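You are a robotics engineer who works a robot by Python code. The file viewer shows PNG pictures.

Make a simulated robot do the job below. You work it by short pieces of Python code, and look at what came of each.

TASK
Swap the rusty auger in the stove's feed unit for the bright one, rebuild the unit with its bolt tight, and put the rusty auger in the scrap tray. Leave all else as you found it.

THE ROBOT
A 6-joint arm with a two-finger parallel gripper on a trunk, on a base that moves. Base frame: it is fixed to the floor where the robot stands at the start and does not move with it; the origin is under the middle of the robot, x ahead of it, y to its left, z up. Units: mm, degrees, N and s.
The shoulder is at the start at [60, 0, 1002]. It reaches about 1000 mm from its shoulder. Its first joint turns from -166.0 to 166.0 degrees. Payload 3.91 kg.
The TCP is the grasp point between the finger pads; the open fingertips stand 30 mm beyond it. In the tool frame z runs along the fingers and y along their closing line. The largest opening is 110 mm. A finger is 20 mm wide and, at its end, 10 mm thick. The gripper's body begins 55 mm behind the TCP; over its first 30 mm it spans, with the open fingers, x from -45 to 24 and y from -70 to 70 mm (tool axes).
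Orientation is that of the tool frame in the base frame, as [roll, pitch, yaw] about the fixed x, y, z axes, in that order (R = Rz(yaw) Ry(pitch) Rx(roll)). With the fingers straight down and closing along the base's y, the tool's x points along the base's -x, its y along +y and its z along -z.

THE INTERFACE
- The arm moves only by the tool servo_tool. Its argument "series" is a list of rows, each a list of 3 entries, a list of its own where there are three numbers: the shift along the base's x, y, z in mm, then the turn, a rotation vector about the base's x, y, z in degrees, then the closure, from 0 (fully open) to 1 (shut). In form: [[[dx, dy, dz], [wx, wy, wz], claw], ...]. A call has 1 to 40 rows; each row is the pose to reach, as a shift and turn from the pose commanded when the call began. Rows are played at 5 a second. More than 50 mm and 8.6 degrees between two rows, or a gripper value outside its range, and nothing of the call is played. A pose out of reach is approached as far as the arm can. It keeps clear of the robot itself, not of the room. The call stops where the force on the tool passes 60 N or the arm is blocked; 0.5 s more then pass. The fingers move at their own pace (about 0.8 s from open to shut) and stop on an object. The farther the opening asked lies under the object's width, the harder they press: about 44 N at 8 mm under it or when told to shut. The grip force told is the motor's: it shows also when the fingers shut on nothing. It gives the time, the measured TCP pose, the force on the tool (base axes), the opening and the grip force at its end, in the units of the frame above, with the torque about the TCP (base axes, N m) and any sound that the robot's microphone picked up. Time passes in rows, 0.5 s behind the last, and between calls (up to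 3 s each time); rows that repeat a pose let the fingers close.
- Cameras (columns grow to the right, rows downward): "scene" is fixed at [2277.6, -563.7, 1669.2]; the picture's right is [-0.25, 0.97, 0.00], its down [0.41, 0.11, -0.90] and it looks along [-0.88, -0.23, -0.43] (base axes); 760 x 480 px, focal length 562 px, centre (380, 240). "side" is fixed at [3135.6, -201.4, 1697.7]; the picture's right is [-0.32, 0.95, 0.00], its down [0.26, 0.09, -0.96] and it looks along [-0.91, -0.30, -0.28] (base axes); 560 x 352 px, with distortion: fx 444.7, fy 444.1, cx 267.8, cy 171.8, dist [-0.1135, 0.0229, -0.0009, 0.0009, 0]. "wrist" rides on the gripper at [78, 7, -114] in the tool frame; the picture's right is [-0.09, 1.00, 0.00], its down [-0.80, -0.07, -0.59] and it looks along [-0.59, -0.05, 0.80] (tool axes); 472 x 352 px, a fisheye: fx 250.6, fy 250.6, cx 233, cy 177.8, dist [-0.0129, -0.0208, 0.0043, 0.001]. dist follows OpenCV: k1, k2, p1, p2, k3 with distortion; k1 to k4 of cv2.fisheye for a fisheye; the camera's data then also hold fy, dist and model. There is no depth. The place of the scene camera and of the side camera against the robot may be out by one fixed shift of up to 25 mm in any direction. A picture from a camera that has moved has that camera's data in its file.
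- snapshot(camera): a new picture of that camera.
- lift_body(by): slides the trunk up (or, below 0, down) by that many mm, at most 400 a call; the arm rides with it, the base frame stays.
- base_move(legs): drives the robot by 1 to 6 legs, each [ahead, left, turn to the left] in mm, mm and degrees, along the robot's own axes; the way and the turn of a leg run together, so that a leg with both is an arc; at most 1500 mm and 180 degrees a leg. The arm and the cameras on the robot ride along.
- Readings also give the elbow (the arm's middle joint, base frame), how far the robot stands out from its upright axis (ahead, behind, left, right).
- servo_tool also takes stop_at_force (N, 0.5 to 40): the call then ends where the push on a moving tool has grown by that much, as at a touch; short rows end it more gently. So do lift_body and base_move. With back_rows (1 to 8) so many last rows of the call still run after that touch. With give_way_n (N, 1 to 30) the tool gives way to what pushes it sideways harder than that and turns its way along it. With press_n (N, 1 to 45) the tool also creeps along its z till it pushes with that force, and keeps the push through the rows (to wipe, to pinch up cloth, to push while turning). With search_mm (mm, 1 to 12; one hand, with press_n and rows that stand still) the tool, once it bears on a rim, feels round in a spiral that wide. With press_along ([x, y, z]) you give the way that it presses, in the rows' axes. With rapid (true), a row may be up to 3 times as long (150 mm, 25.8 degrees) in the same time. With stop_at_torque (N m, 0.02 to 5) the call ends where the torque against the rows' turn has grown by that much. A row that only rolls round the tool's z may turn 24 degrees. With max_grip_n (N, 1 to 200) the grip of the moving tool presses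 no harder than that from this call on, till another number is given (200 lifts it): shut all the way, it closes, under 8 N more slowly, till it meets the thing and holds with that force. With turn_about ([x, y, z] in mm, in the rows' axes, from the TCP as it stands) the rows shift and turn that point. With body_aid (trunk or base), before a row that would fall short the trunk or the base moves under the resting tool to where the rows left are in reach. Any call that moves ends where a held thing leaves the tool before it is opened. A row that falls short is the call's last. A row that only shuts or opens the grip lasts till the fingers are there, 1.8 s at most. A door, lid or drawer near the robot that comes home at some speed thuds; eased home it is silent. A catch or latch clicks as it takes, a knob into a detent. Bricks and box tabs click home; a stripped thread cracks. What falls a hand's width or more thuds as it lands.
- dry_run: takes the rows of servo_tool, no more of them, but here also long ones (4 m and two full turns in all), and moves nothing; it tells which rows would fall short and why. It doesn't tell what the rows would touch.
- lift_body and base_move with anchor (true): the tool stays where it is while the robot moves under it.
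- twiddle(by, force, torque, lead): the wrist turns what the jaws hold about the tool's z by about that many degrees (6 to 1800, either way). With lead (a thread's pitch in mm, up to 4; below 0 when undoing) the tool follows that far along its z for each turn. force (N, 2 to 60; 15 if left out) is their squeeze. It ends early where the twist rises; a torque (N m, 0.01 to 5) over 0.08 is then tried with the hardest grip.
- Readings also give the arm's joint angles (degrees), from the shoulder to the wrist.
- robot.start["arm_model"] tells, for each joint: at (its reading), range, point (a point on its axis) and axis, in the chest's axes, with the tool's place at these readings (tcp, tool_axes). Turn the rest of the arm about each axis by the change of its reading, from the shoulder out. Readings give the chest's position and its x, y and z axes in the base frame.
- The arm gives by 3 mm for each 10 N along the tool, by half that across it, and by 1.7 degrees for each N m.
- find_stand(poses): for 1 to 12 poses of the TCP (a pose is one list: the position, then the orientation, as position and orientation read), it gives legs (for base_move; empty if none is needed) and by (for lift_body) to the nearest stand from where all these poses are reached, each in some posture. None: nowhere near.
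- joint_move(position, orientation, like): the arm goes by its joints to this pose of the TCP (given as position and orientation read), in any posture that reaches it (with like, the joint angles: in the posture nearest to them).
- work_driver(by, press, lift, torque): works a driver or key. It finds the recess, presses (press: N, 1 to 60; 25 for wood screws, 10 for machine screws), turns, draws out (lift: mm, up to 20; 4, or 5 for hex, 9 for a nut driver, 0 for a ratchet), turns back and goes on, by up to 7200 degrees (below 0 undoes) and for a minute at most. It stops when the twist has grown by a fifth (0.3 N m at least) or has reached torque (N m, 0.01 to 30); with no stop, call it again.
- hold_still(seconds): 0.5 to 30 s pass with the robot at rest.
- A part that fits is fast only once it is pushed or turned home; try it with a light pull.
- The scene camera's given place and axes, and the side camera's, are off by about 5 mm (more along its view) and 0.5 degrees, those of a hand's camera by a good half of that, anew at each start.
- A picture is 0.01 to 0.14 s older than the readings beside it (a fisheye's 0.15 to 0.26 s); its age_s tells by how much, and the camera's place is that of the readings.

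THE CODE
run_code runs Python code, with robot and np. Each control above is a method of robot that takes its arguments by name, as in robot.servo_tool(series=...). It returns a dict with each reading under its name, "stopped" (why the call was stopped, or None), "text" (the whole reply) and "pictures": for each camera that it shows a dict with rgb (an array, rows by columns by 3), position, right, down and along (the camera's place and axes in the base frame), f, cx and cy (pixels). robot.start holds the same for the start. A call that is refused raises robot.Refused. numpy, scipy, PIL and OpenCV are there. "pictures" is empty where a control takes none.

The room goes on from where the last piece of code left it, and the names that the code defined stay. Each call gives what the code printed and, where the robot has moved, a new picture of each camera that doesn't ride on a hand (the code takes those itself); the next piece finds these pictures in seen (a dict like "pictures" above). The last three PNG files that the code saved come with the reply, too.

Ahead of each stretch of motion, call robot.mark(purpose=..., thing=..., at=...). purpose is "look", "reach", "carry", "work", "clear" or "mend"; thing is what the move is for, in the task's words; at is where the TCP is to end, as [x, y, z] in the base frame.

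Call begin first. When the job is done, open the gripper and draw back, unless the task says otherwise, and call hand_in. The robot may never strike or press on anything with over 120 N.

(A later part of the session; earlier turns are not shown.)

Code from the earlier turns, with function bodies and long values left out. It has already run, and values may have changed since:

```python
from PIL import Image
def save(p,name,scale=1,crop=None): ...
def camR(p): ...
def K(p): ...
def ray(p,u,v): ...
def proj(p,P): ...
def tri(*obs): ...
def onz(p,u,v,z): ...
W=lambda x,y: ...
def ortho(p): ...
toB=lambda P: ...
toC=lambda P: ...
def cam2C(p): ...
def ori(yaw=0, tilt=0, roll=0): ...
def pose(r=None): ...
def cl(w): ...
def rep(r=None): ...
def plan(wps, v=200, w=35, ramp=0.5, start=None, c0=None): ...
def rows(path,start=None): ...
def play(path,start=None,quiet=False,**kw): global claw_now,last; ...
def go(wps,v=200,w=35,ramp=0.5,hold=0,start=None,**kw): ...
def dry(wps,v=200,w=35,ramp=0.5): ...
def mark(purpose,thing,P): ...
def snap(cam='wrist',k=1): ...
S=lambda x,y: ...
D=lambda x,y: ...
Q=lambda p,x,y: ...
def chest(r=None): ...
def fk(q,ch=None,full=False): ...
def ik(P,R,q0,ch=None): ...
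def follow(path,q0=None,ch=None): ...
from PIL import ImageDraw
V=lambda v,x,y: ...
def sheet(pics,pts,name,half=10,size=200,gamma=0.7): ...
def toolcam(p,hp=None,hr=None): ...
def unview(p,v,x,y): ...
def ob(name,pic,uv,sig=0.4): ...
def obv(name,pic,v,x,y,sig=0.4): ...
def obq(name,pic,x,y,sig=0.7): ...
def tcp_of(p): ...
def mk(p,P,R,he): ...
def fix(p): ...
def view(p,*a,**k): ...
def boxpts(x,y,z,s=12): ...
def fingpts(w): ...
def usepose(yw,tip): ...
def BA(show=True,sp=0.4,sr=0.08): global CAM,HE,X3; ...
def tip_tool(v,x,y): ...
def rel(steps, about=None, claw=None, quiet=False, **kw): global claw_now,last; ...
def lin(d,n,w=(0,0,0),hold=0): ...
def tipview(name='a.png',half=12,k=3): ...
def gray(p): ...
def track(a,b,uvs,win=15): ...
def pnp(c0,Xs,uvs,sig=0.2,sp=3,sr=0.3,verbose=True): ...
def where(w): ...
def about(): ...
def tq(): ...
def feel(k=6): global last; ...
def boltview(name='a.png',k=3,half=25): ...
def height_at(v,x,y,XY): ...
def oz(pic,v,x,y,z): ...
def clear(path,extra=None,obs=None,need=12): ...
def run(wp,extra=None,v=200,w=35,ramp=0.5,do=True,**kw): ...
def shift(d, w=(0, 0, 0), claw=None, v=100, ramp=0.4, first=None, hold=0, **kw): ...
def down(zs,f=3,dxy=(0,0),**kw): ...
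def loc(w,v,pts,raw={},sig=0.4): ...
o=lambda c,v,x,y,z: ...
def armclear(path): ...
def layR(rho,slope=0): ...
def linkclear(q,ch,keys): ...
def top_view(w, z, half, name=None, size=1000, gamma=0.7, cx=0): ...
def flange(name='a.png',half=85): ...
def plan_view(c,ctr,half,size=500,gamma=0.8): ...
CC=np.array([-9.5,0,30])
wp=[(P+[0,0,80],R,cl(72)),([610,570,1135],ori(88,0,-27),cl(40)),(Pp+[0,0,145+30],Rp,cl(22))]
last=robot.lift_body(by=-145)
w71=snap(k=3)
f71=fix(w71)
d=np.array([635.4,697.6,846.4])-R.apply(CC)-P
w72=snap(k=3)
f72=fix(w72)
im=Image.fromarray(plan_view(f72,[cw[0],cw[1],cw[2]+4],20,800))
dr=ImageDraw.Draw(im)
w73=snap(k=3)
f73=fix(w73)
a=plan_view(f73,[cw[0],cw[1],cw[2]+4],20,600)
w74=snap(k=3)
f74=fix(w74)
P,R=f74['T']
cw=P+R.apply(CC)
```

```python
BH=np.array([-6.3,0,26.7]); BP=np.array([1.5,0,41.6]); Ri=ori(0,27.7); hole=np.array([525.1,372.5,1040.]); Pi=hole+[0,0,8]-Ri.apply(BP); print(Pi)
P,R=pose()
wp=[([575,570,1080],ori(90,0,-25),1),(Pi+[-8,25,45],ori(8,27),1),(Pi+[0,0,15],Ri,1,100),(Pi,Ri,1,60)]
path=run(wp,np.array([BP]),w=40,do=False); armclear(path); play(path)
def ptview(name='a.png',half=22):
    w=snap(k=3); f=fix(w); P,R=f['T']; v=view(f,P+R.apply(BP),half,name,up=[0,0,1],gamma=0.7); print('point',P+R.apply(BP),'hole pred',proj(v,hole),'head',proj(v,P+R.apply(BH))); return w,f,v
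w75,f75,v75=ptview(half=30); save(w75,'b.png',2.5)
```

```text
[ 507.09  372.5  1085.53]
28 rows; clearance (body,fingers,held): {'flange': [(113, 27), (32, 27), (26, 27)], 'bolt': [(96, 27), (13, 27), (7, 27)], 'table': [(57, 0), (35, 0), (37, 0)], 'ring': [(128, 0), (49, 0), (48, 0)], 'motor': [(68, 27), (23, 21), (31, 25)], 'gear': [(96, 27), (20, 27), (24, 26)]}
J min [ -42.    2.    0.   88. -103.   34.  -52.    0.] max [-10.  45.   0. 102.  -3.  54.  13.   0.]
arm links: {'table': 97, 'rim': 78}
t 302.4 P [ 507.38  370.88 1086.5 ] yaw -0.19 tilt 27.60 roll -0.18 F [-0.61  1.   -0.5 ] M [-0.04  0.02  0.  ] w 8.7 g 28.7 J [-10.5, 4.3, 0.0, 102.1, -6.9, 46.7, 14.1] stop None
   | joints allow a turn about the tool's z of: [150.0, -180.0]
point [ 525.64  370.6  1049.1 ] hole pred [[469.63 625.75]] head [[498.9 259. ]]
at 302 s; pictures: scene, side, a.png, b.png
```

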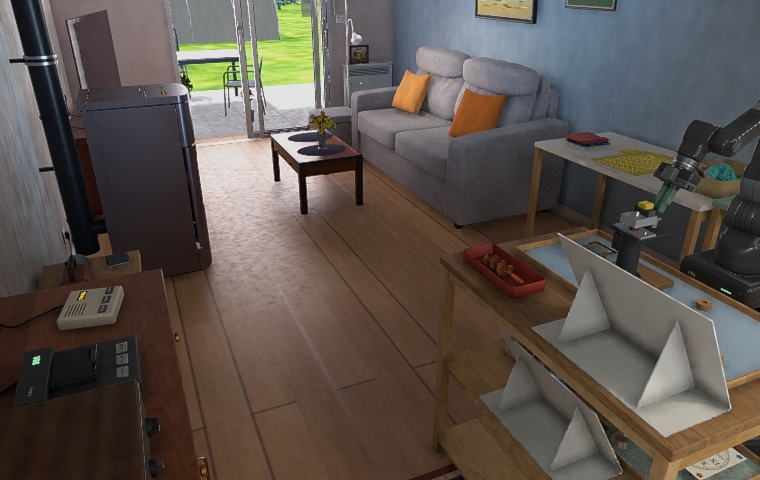

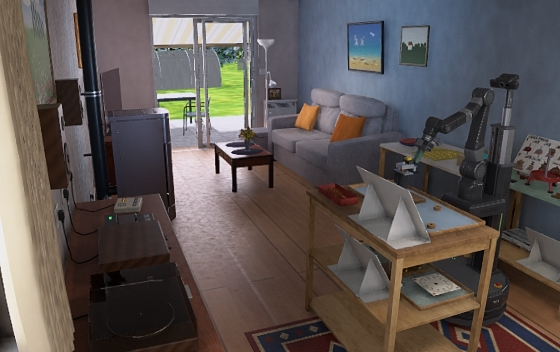

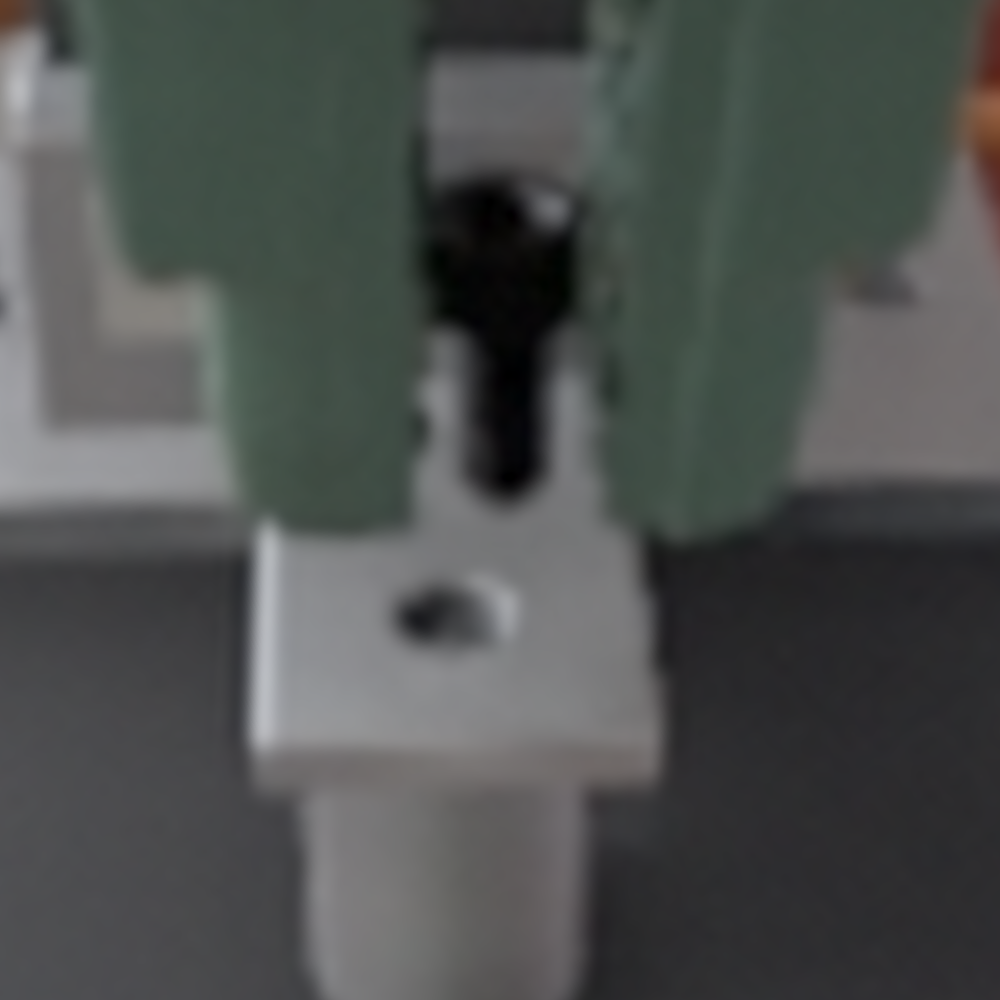

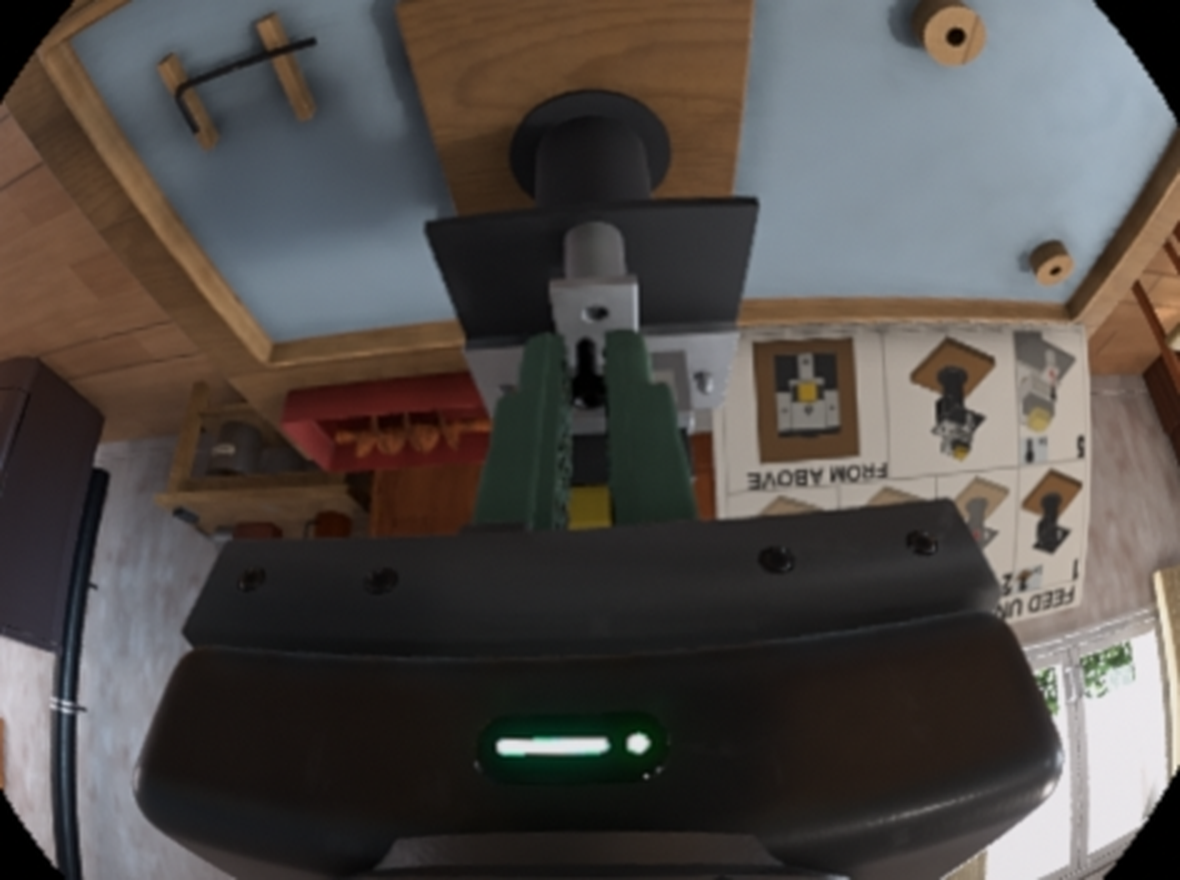

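```python
X3['hole']=hole
v75b=view(f75,[530,373,1020],62,'a.png',size=1200,up=[0,0,1],gamma=0.6)
for k in ('f1','f2','plL','plR','hole'): print(k,proj(v75b,X3[k]))
```

```text
f1 [[ 87.79 810.54]]
f2 [[1114.71  784.93]]
plL [[162.17 406.05]]
plR [[1015.99  400.53]]
hole [[606.93 477.06]]
at 302 s; pictures: a.png
```

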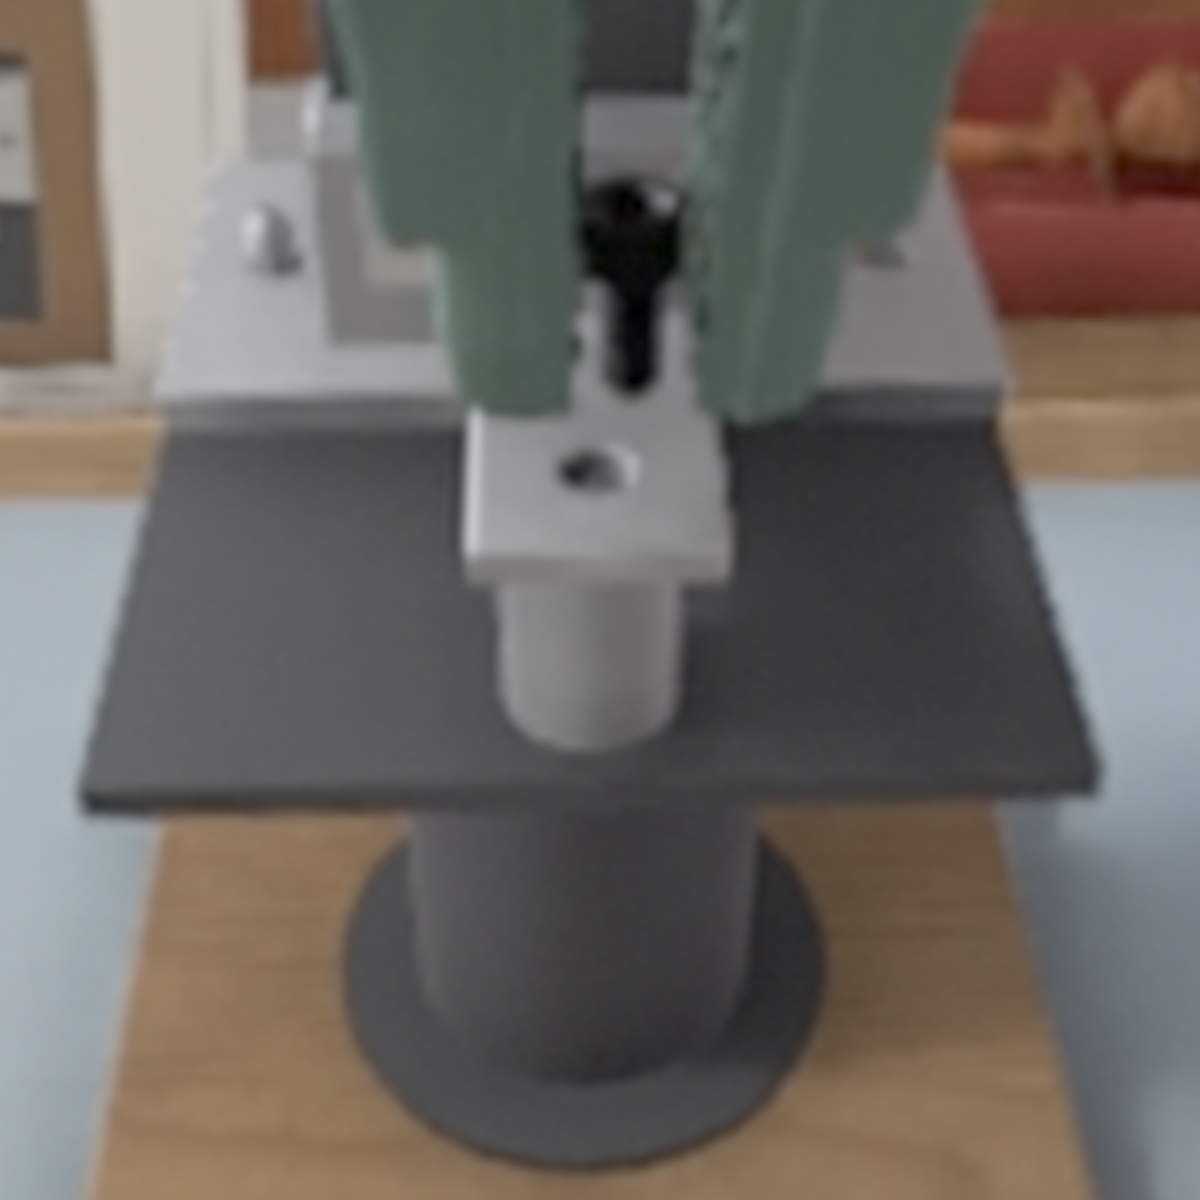

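```python
c75=loc(w75,v75b,{'f1':(78,793),'f2':(1103,768),'plL':(156,398),'plR':(1010,388),'hole':(596,470)},{'ring':(1055,271)})
P,R=c75['T']; BP=np.array([1.3,-0.4,41.4]); pt=P+R.apply(BP); print(pt,o(c75,v75,452,615,1040))
d=np.array([525.2,372.8,1042])-pt; print(d); assert np.abs(d[:2]).max()<5
rel([(d*[0.6,0.6,0.25],[0,0,0]),(d*[1,1,0.6],[0,0,0]),(d,[0,0,0])],stop_at_force=2.5)
w76,f76,v76=ptview(half=22)
```

```text
pnp [-1.15 -0.87 -0.59 -0.06  0.15  0.08] sd [0.5  0.22 0.43 0.1  0.16 0.11] res [0.39 0.51 0.55 0.37 0.85 0.41]
[ 524.48  369.31 1048.74] [ 524.14  372.67 1040.  ]
[ 0.72  3.49 -6.74]
t 303.4 P [ 509.33  374.3  1078.2 ] yaw -0.24 tilt 27.50 roll -0.27 F [ 0.14  0.02 -0.9 ] M [0.   0.   0.01] w 8.7 g 29.5 J [-11.1, 4.8, 0.0, 102.8, -7.4, 45.5, 15.1] stop None
   | joints allow a turn about the tool's z of: [150.0, -180.0]
point [ 527.34  373.6  1041.43] hole pred [[527.69 555.67]] head [[489.   177.93]]
at 303 s; pictures: scene, side, a.png
```

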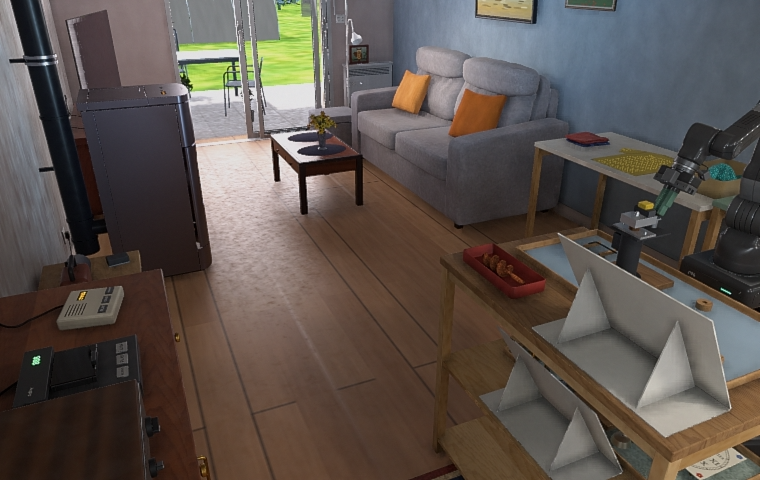

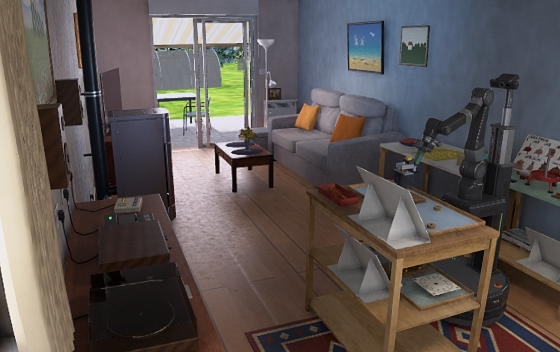

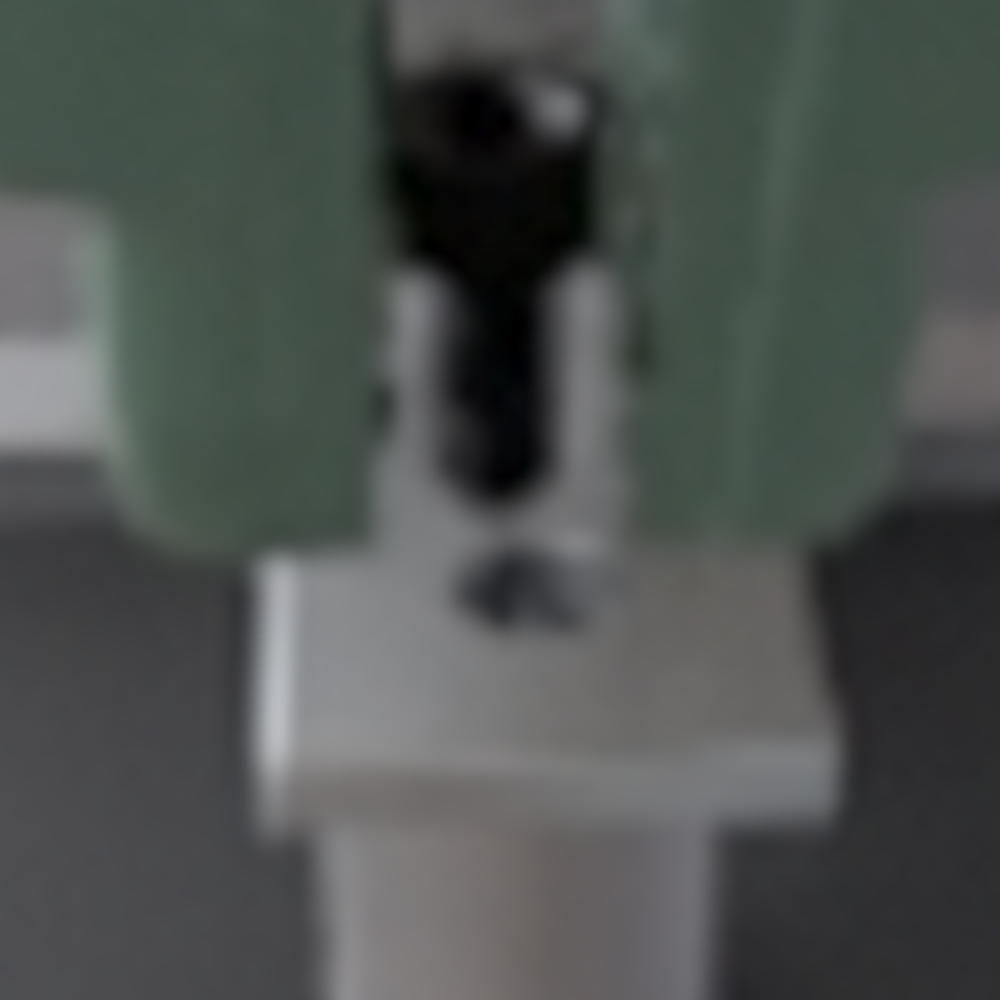

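```python
uvn=np.array([unview(f75,v75b,*xy) for xy in ((78,793),(1103,768),(156,398),(1010,388),(464,556),(735,553),(272,243))])
Xn=np.array([onz(c75,*a,z) for a,z in zip(uvn,(1008.6,1009.4,1016,1016,1040,1040,1020))])
uvm=np.array([[1055,271],[956,36],[180,90],[295,50],[272,345],[808,392],[856,340],[953,365]])/2.5-0.5
Xm=np.array([onz(c75,*a,z) for a,z in zip(uvm,(860,860,860,860,846,900,850,870))])
uvf=np.array([[235,448],[330,525],[100,475],[1160,575]])/2.5-0.5; Xf=np.array([ray(c75,*a)[0]+1500*ray(c75,*a)[1] for a in uvf])
REF=dict(w=w75,c=c75,uv=np.r_[uvn,uvm,uvf],X=np.r_[Xn,Xm,Xf])
def where(w):
    c=pnp(REF['c'],REF['X'],REF['uv']+track(REF['w'],w,REF['uv'],11),sp=8); print('point',c['T'][0]+c['T'][1].apply(BP)); return c
c76=where(w76); print(o(c76,v76,535,587,1040))
```

```text
pnp [ 1.57  4.83 -5.06 -0.04  0.02 -0.01] sd [0.17 0.09 0.15 0.03 0.03 0.02] res [0.11 0.31 1.04 0.84 0.39 0.4  0.35 0.09 0.11 0.28 0.05 0.67 0.11 0.74
 0.34 0.51 0.44 0.2  0.61]
point [ 526.04  374.11 1043.67]
[ 524.48  372.64 1040.  ]
at 303 s; pictures: none, as the robot has not moved
```

```python
down([1,2.2,3.2],2.5,dxy=(-1.1,-1.3))
w77,f77,v77=ptview(half=22); c77=where(w77)
```

```text
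t 304.4 P [ 507.51  374.09 1075.  ] yaw -0.24 tilt 27.60 roll -0.27 F [-0.58 -0.56 -0.9 ] M [ 0.   -0.01  0.  ] w 8.7 g 29.6 J [-11.1, 4.8, 0.0, 103.5, -7.5, 44.9, 15.1] stop None
   | joints allow a turn about the tool's z of: [150.0, -180.0]
point [ 524.62  373.01 1038.58] hole pred [[511.1  466.94]] head [[488.64 177.95]]
pnp [ 0.34  3.48 -9.17 -0.01 -0.09  0.01] sd [0.19 0.12 0.16 0.03 0.03 0.03] res [0.15 0.17 0.75 0.76 0.47 0.86 0.25 0.25 0.15 0.29 0.28 0.53 0.08 0.46
 0.29 0.3  0.4  0.49 0.48]
point [ 524.88  372.78 1039.59]
at 304 s; pictures: scene, side, a.png
```

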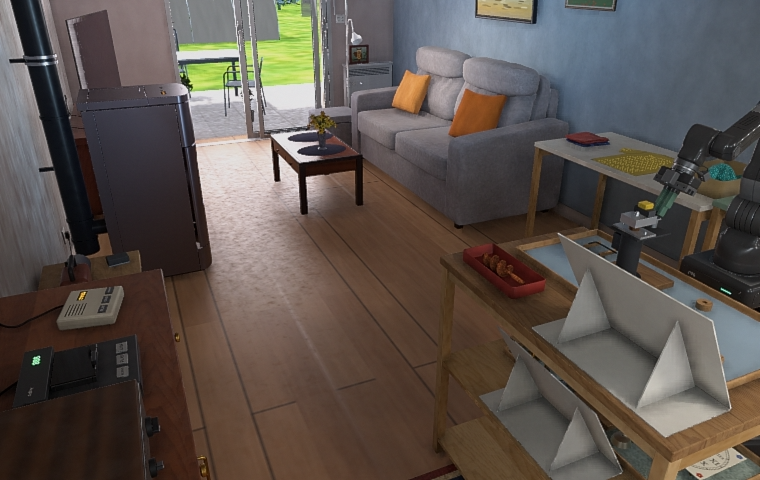

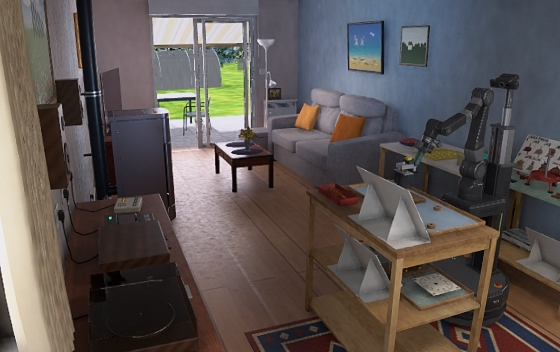

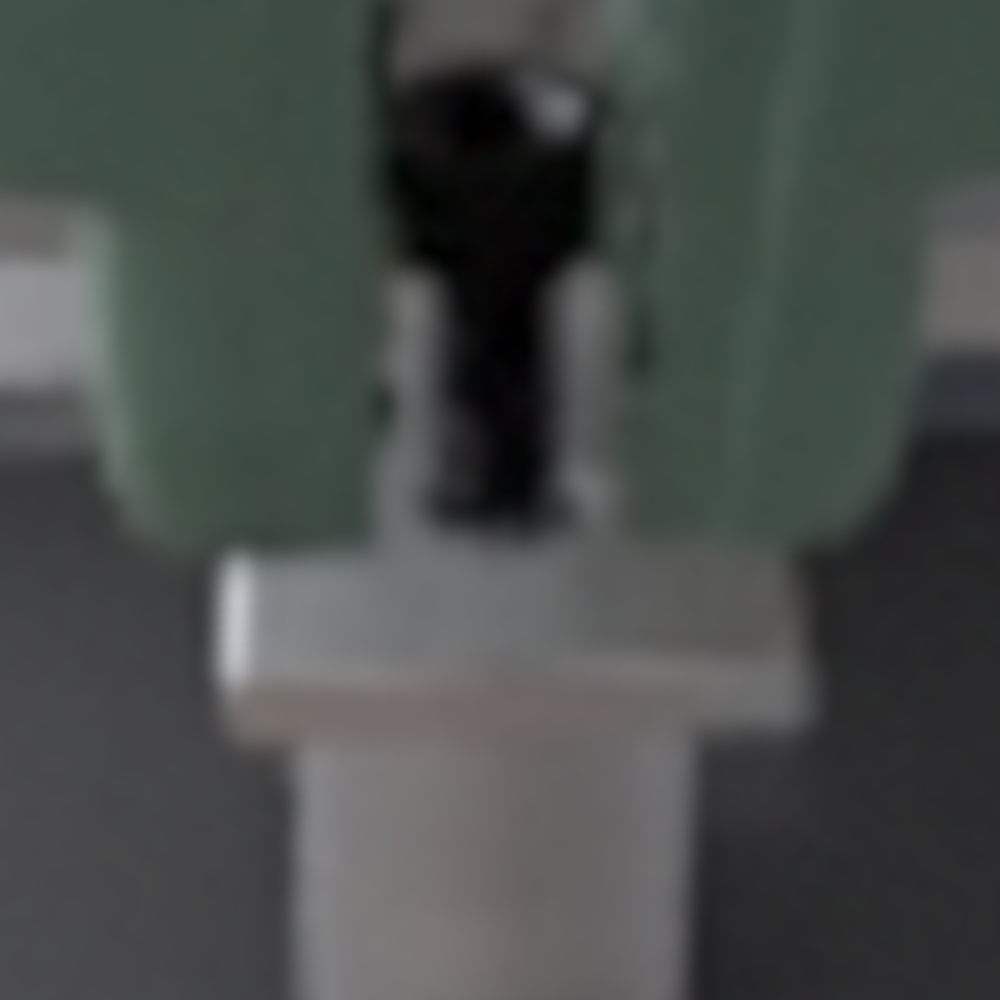

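```python
down([1,2,3,4,4.8,5.6,6.4,7.2,8,8.8,9.6],2.5)
w78,f78,v78=ptview(half=22); c78=where(w78)
```

```text
t 306.7 P [ 507.91  373.64 1071.1 ] yaw -0.29 tilt 27.50 roll -0.18 F [-0.31  0.25 -0.3 ] M [0.01 0.04 0.02] w 8.7 g 29.1 J [-10.9, 5.1, 0.0, 104.1, -7.5, 44.0, 15.1] stop stopped in row 9: the force on the tool changed by as much as was asked; the commanded pose now lies on the row's line, as far along as the tool got
   | joints allow a turn about the tool's z of: [150.0, -180.0]
   | stopped in row 9: the force on the tool changed by as much as was asked; the commanded pose now lies on the row's line, as far along as the tool got
point [ 525.13  372.98 1033.68] hole pred [[511.18 380.99]] head [[488.84 177.94]]
pnp [ -0.94   3.22 -14.47  -0.14  -0.03   0.01] sd [0.22 0.13 0.21 0.03 0.04 0.03] res [ 0.47  0.64  1.25  2.18 20.9  21.85  0.53  0.07  0.13  0.83  0.13  1.19
  0.08  0.47  0.31  0.22  0.6   0.5   1.45]
point [ 523.56  372.44 1034.28]
at 307 s; pictures: scene, side, a.png
```

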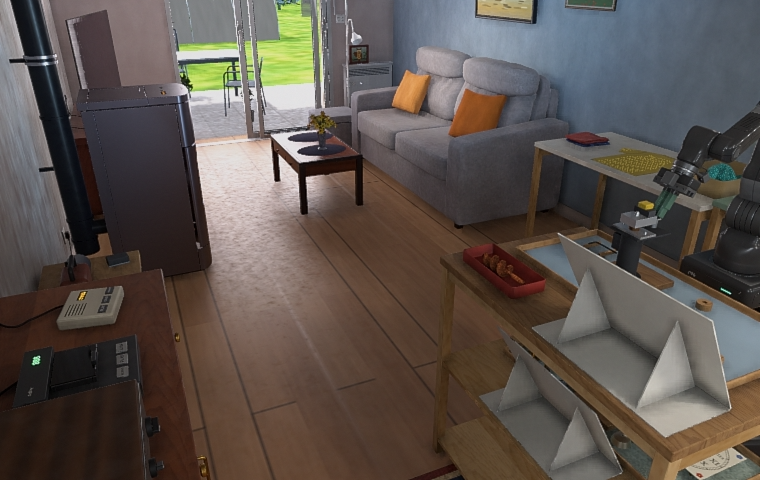

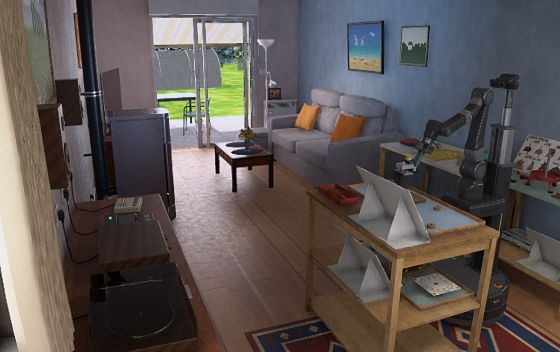

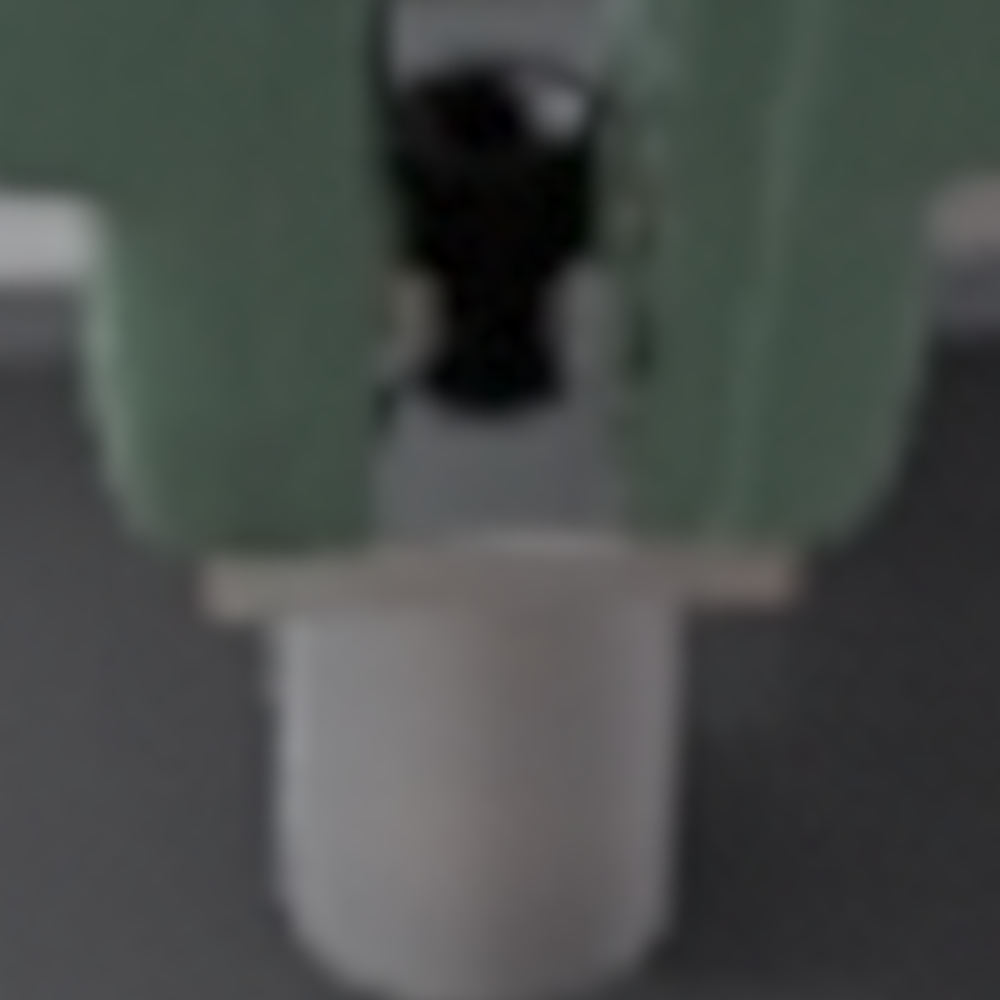

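```python
mark('work','bolt, let it settle and take its head from above',[525.2,373,1074])
rel([([0.4,0.2,0.3],[0,0,0])]*2,claw=cl(14))
w79,f79,v79=ptview(half=22)
```

```text
t 307.4 P [ 506.9   373.81 1071.2 ] yaw -0.19 tilt 27.50 roll -0.18 F [-0.05 -0.22  0.5 ] M [0.   0.02 0.02] w 13.6 g 0.0 J [-11.1, 5.1, 0.0, 104.0, -7.5, 44.1, 15.2] stop None
   | joints allow a turn about the tool's z of: [150.0, -180.0]
point [ 525.64  372.86 1034.39] hole pred [[508.93 401.38]] head [[489.05 177.93]]
at 307 s; pictures: scene, side, a.png
```

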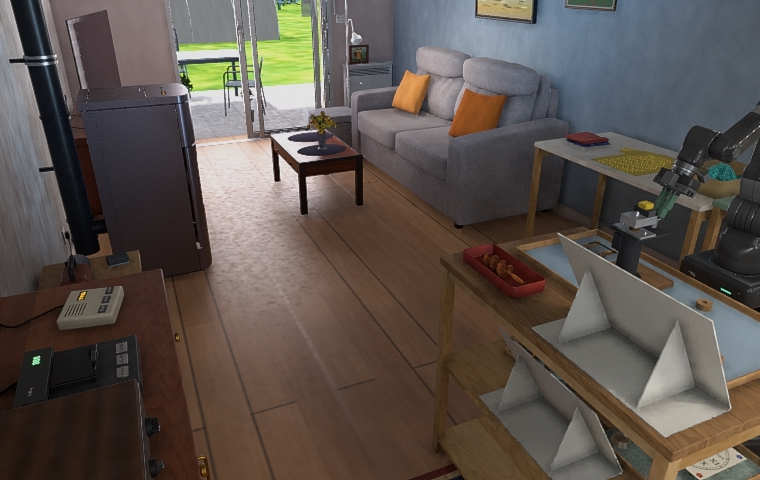

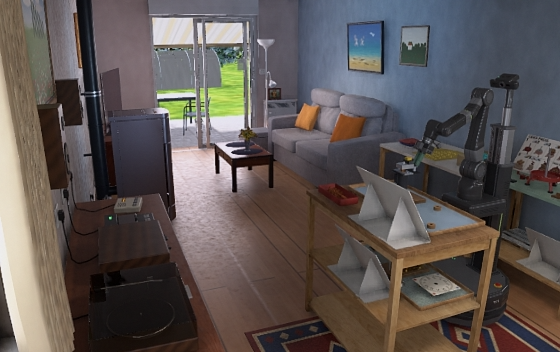

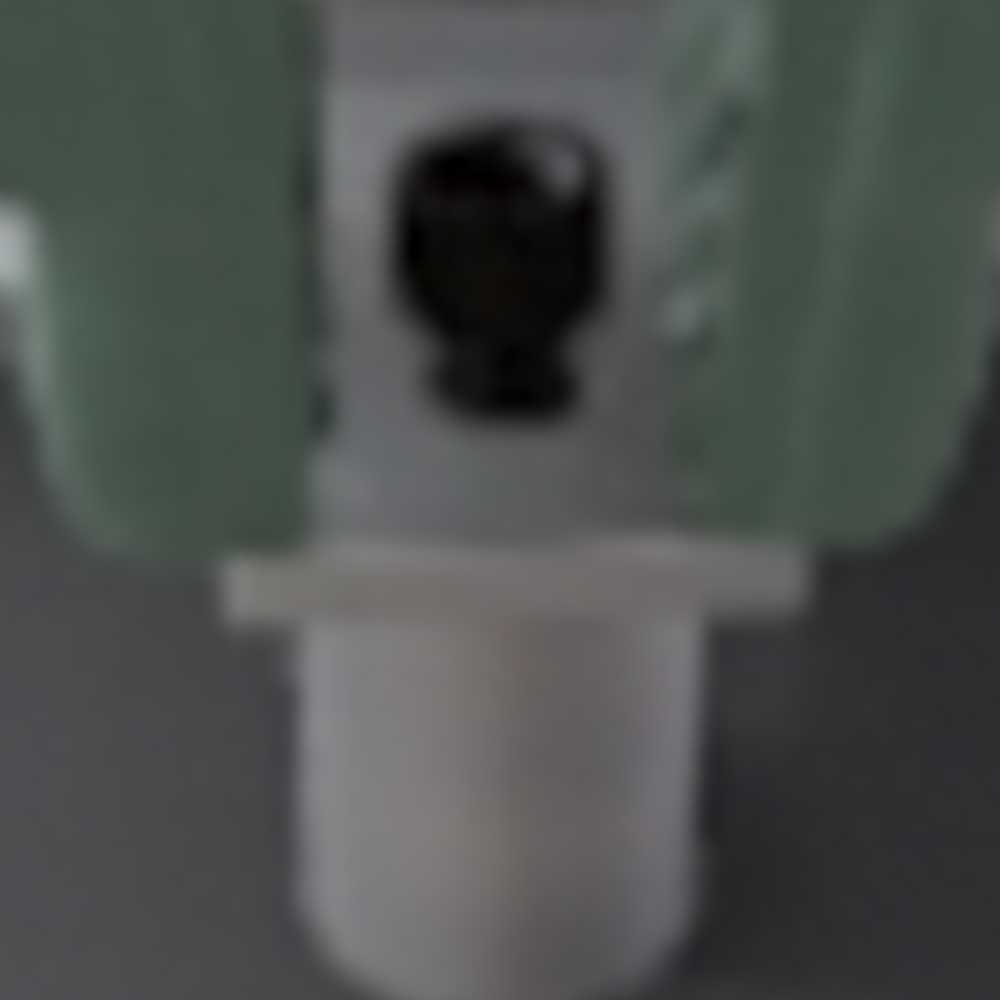

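```python
P,R=pose()
go([(P+[1.5,0,3],ori(0,25),cl(17)),([525.3,373.2,1074.5],ori(0),cl(17))],w=30)
w80,f80,v80=boltview(); print(f80['T'][0])
v80b=view(f80,[540,373,1020],65,'b.png',gamma=0.7); print({k:proj(v80b,X3[k])[0].round(0).tolist() for k in ('f1','f2','plL','plR')})
```

```text
t 309.6 P [ 526.63  373.07 1073.1 ] yaw -0.30 tilt 0.10 roll 0.20 F [-0.78 -0.02 -0.6 ] M [0.01 0.02 0.01] w 16.5 g 0.0 J [-7.9, 18.2, 0.0, 83.4, 0.2, 78.2, 8.0] stop None
   | joints allow a turn about the tool's z of: [160.0, -180.0]
[ 526.56  373.16 1073.4 ]
{'f1': [91.0, 728.0], 'f2': [899.0, 732.0], 'plL': [134.0, 321.0], 'plR': [856.0, 337.0]}
at 310 s; pictures: scene, side, a.png, b.png
```

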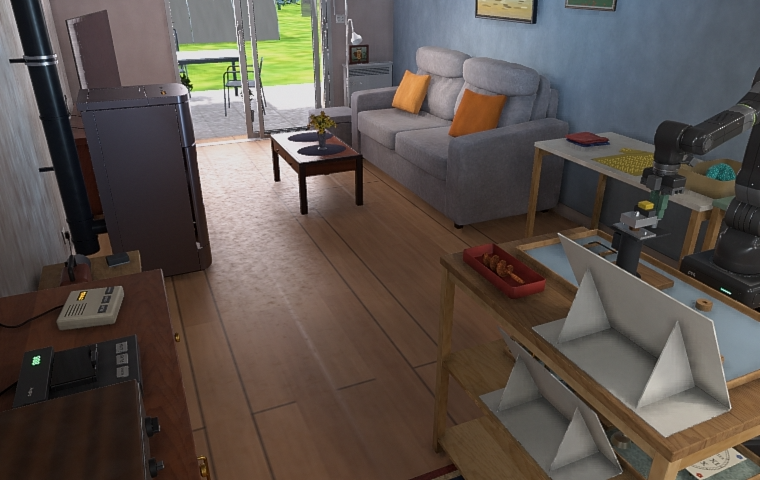

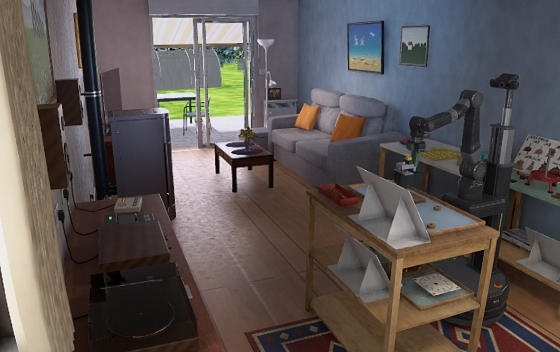

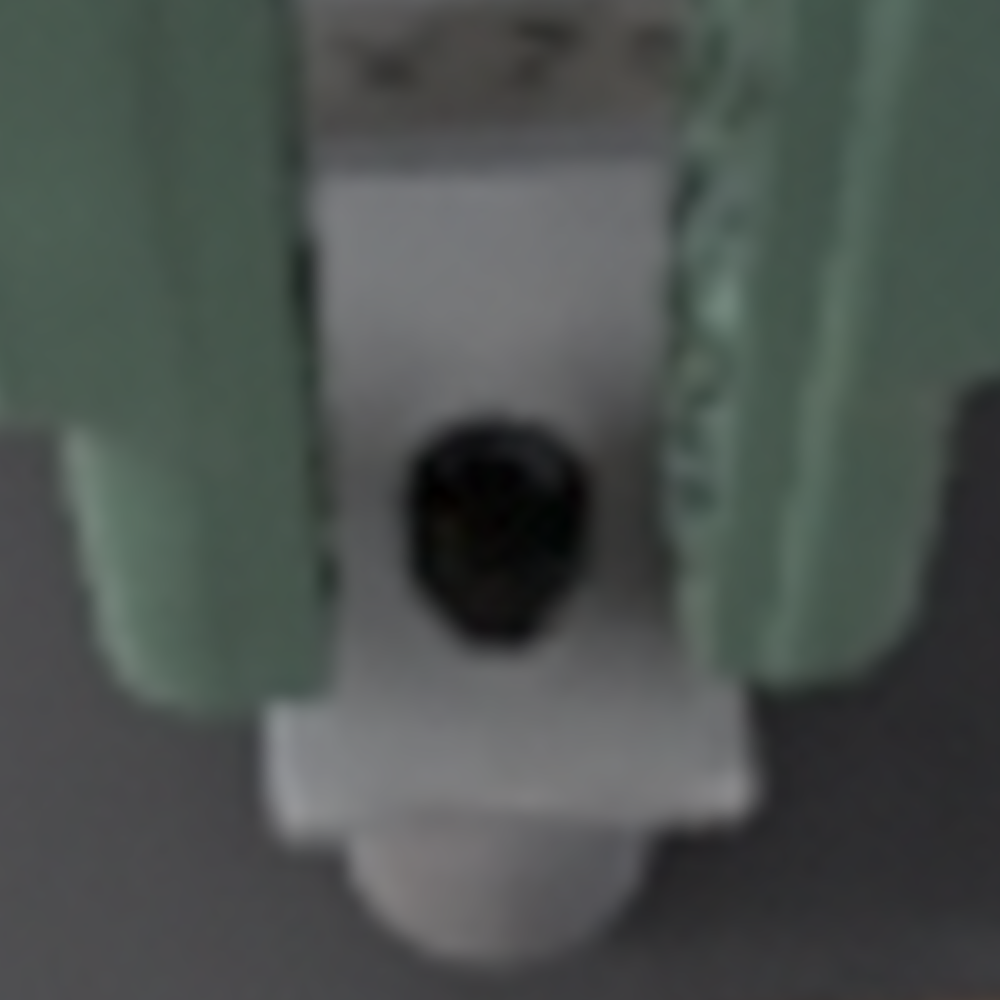

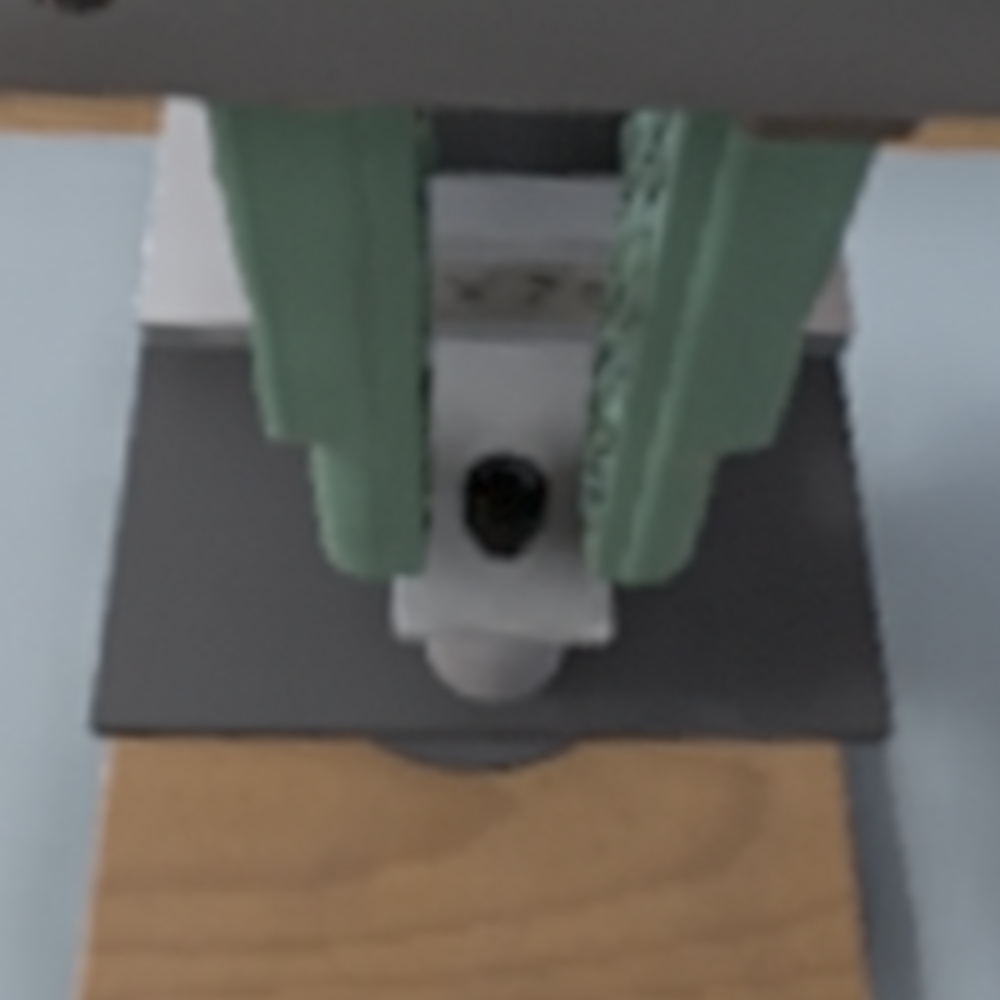

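```python
w81,f81,v81=boltview('a.png',k=3,half=25); print(f81['T'][0]); rep()
```

```text
[ 526.56  373.16 1073.4 ]
t 309.6 P [ 526.63  373.07 1073.1 ] yaw -0.30 tilt 0.10 roll 0.20 F [-0.78 -0.02 -0.6 ] M [0.01 0.02 0.01] w 16.5 g 0.0 J [-7.9, 18.2, 0.0, 83.4, 0.2, 78.2, 8.0] stop None
   | joints allow a turn about the tool's z of: [160.0, -180.0]
at 310 s; pictures: a.png
```

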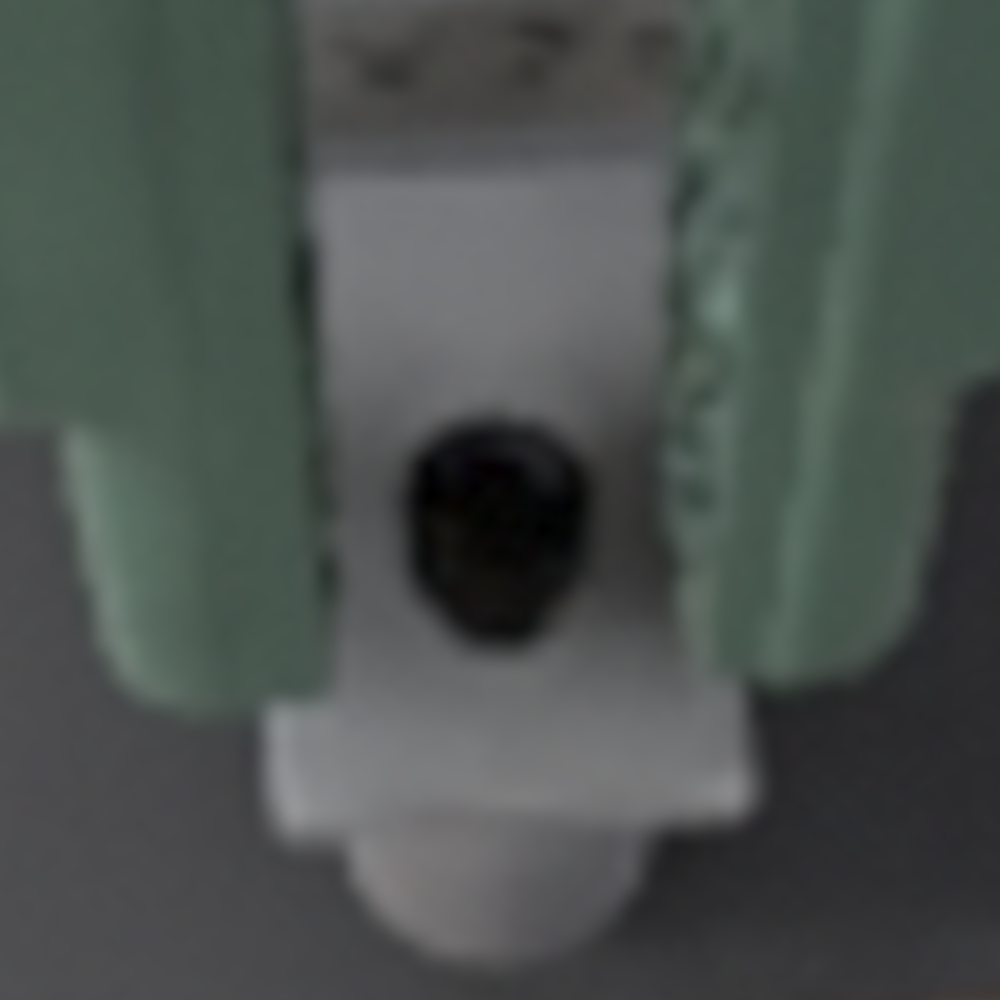

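```python
mark('work','bolt',[525.3,373,1071])
rel(lin([-1.3,0,1.2],2))
w82,f82,v82=boltview('a.png',k=3,half=25); print(f82['T'][0])
```

```text
t 310.5 P [ 525.19  373.19 1075.6 ] yaw -0.30 tilt 0.10 roll 0.20 F [ 0.11  0.3  -0.2 ] M [ 0.01 -0.01  0.01] w 16.5 g 0.0 J [-7.9, 18.0, 0.0, 83.5, 0.2, 78.2, 8.0] stop None
   | joints allow a turn about the tool's z of: [160.0, -180.0]
[ 525.5   373.13 1075.26]
at 310 s; pictures: scene, side, a.png
```

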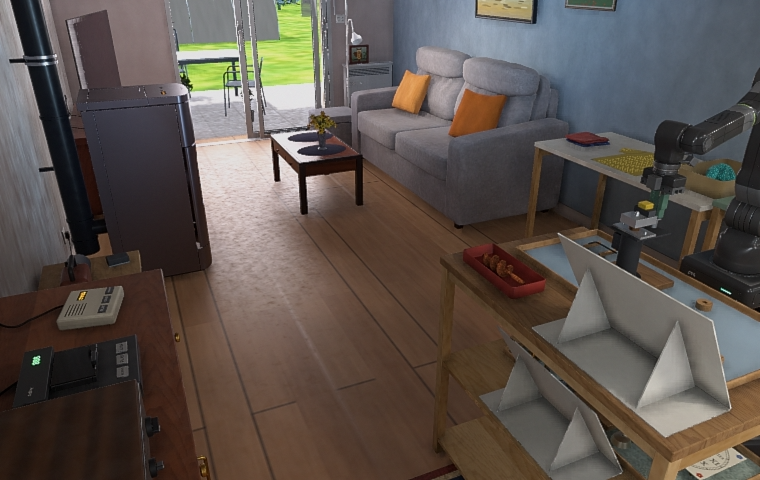

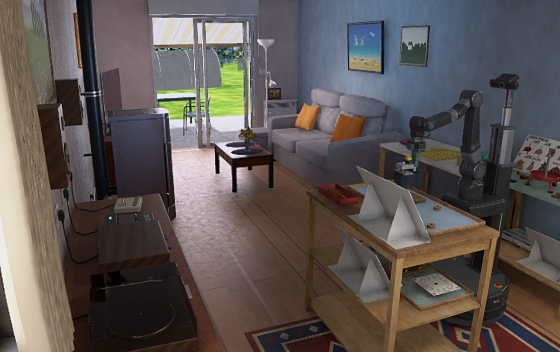

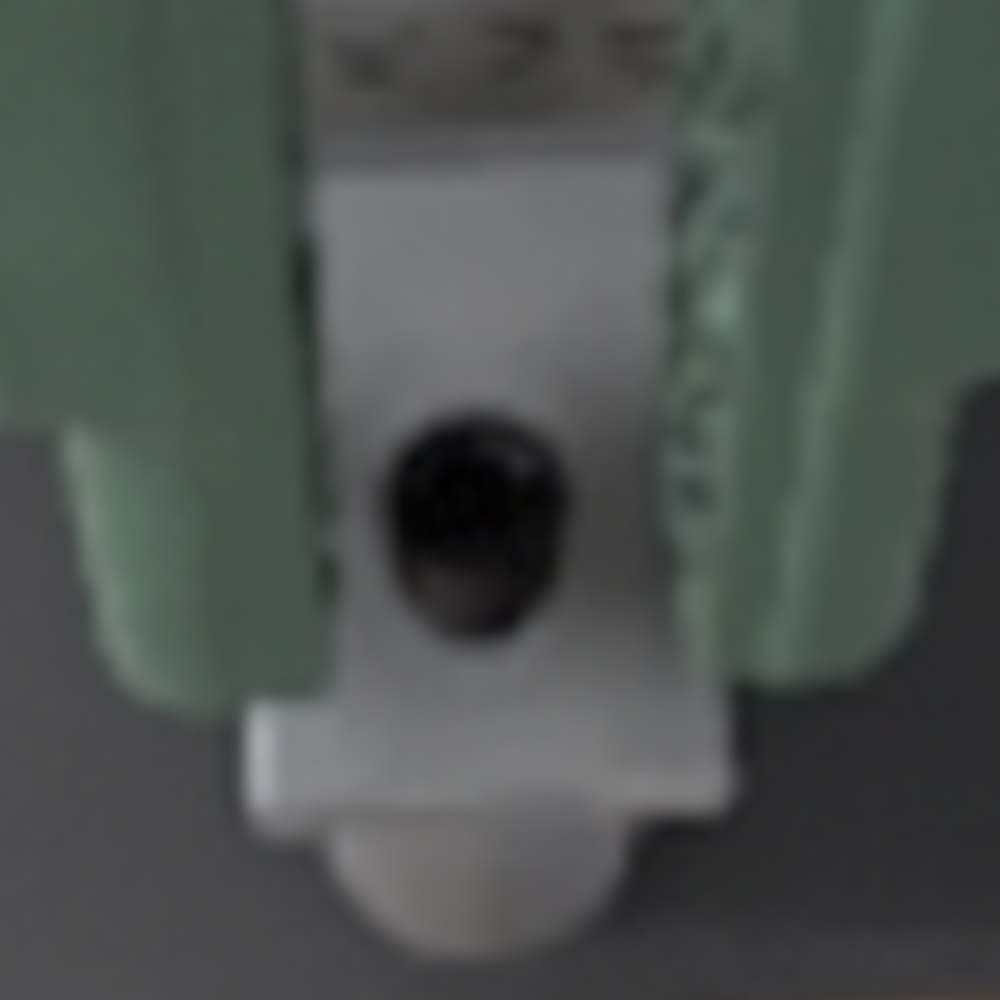

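```python
rel(lin([0,0.8,-0.5],1))
w83,f83,v83=boltview('a.png',k=3,half=25); print(f83['T'][0])
```

```text
t 310.9 P [ 525.05  373.82 1075.3 ] yaw -0.30 tilt 0.10 roll 0.20 F [0.42 0.69 0.2 ] M [-0.03 -0.    0.02] w 16.5 g 0.0 J [-8.0, 18.0, 0.0, 83.6, 0.2, 78.2, 8.1] stop None
   | joints allow a turn about the tool's z of: [160.0, -180.0]
[ 525.33  373.71 1074.97]
at 311 s; pictures: scene, side, a.png
```

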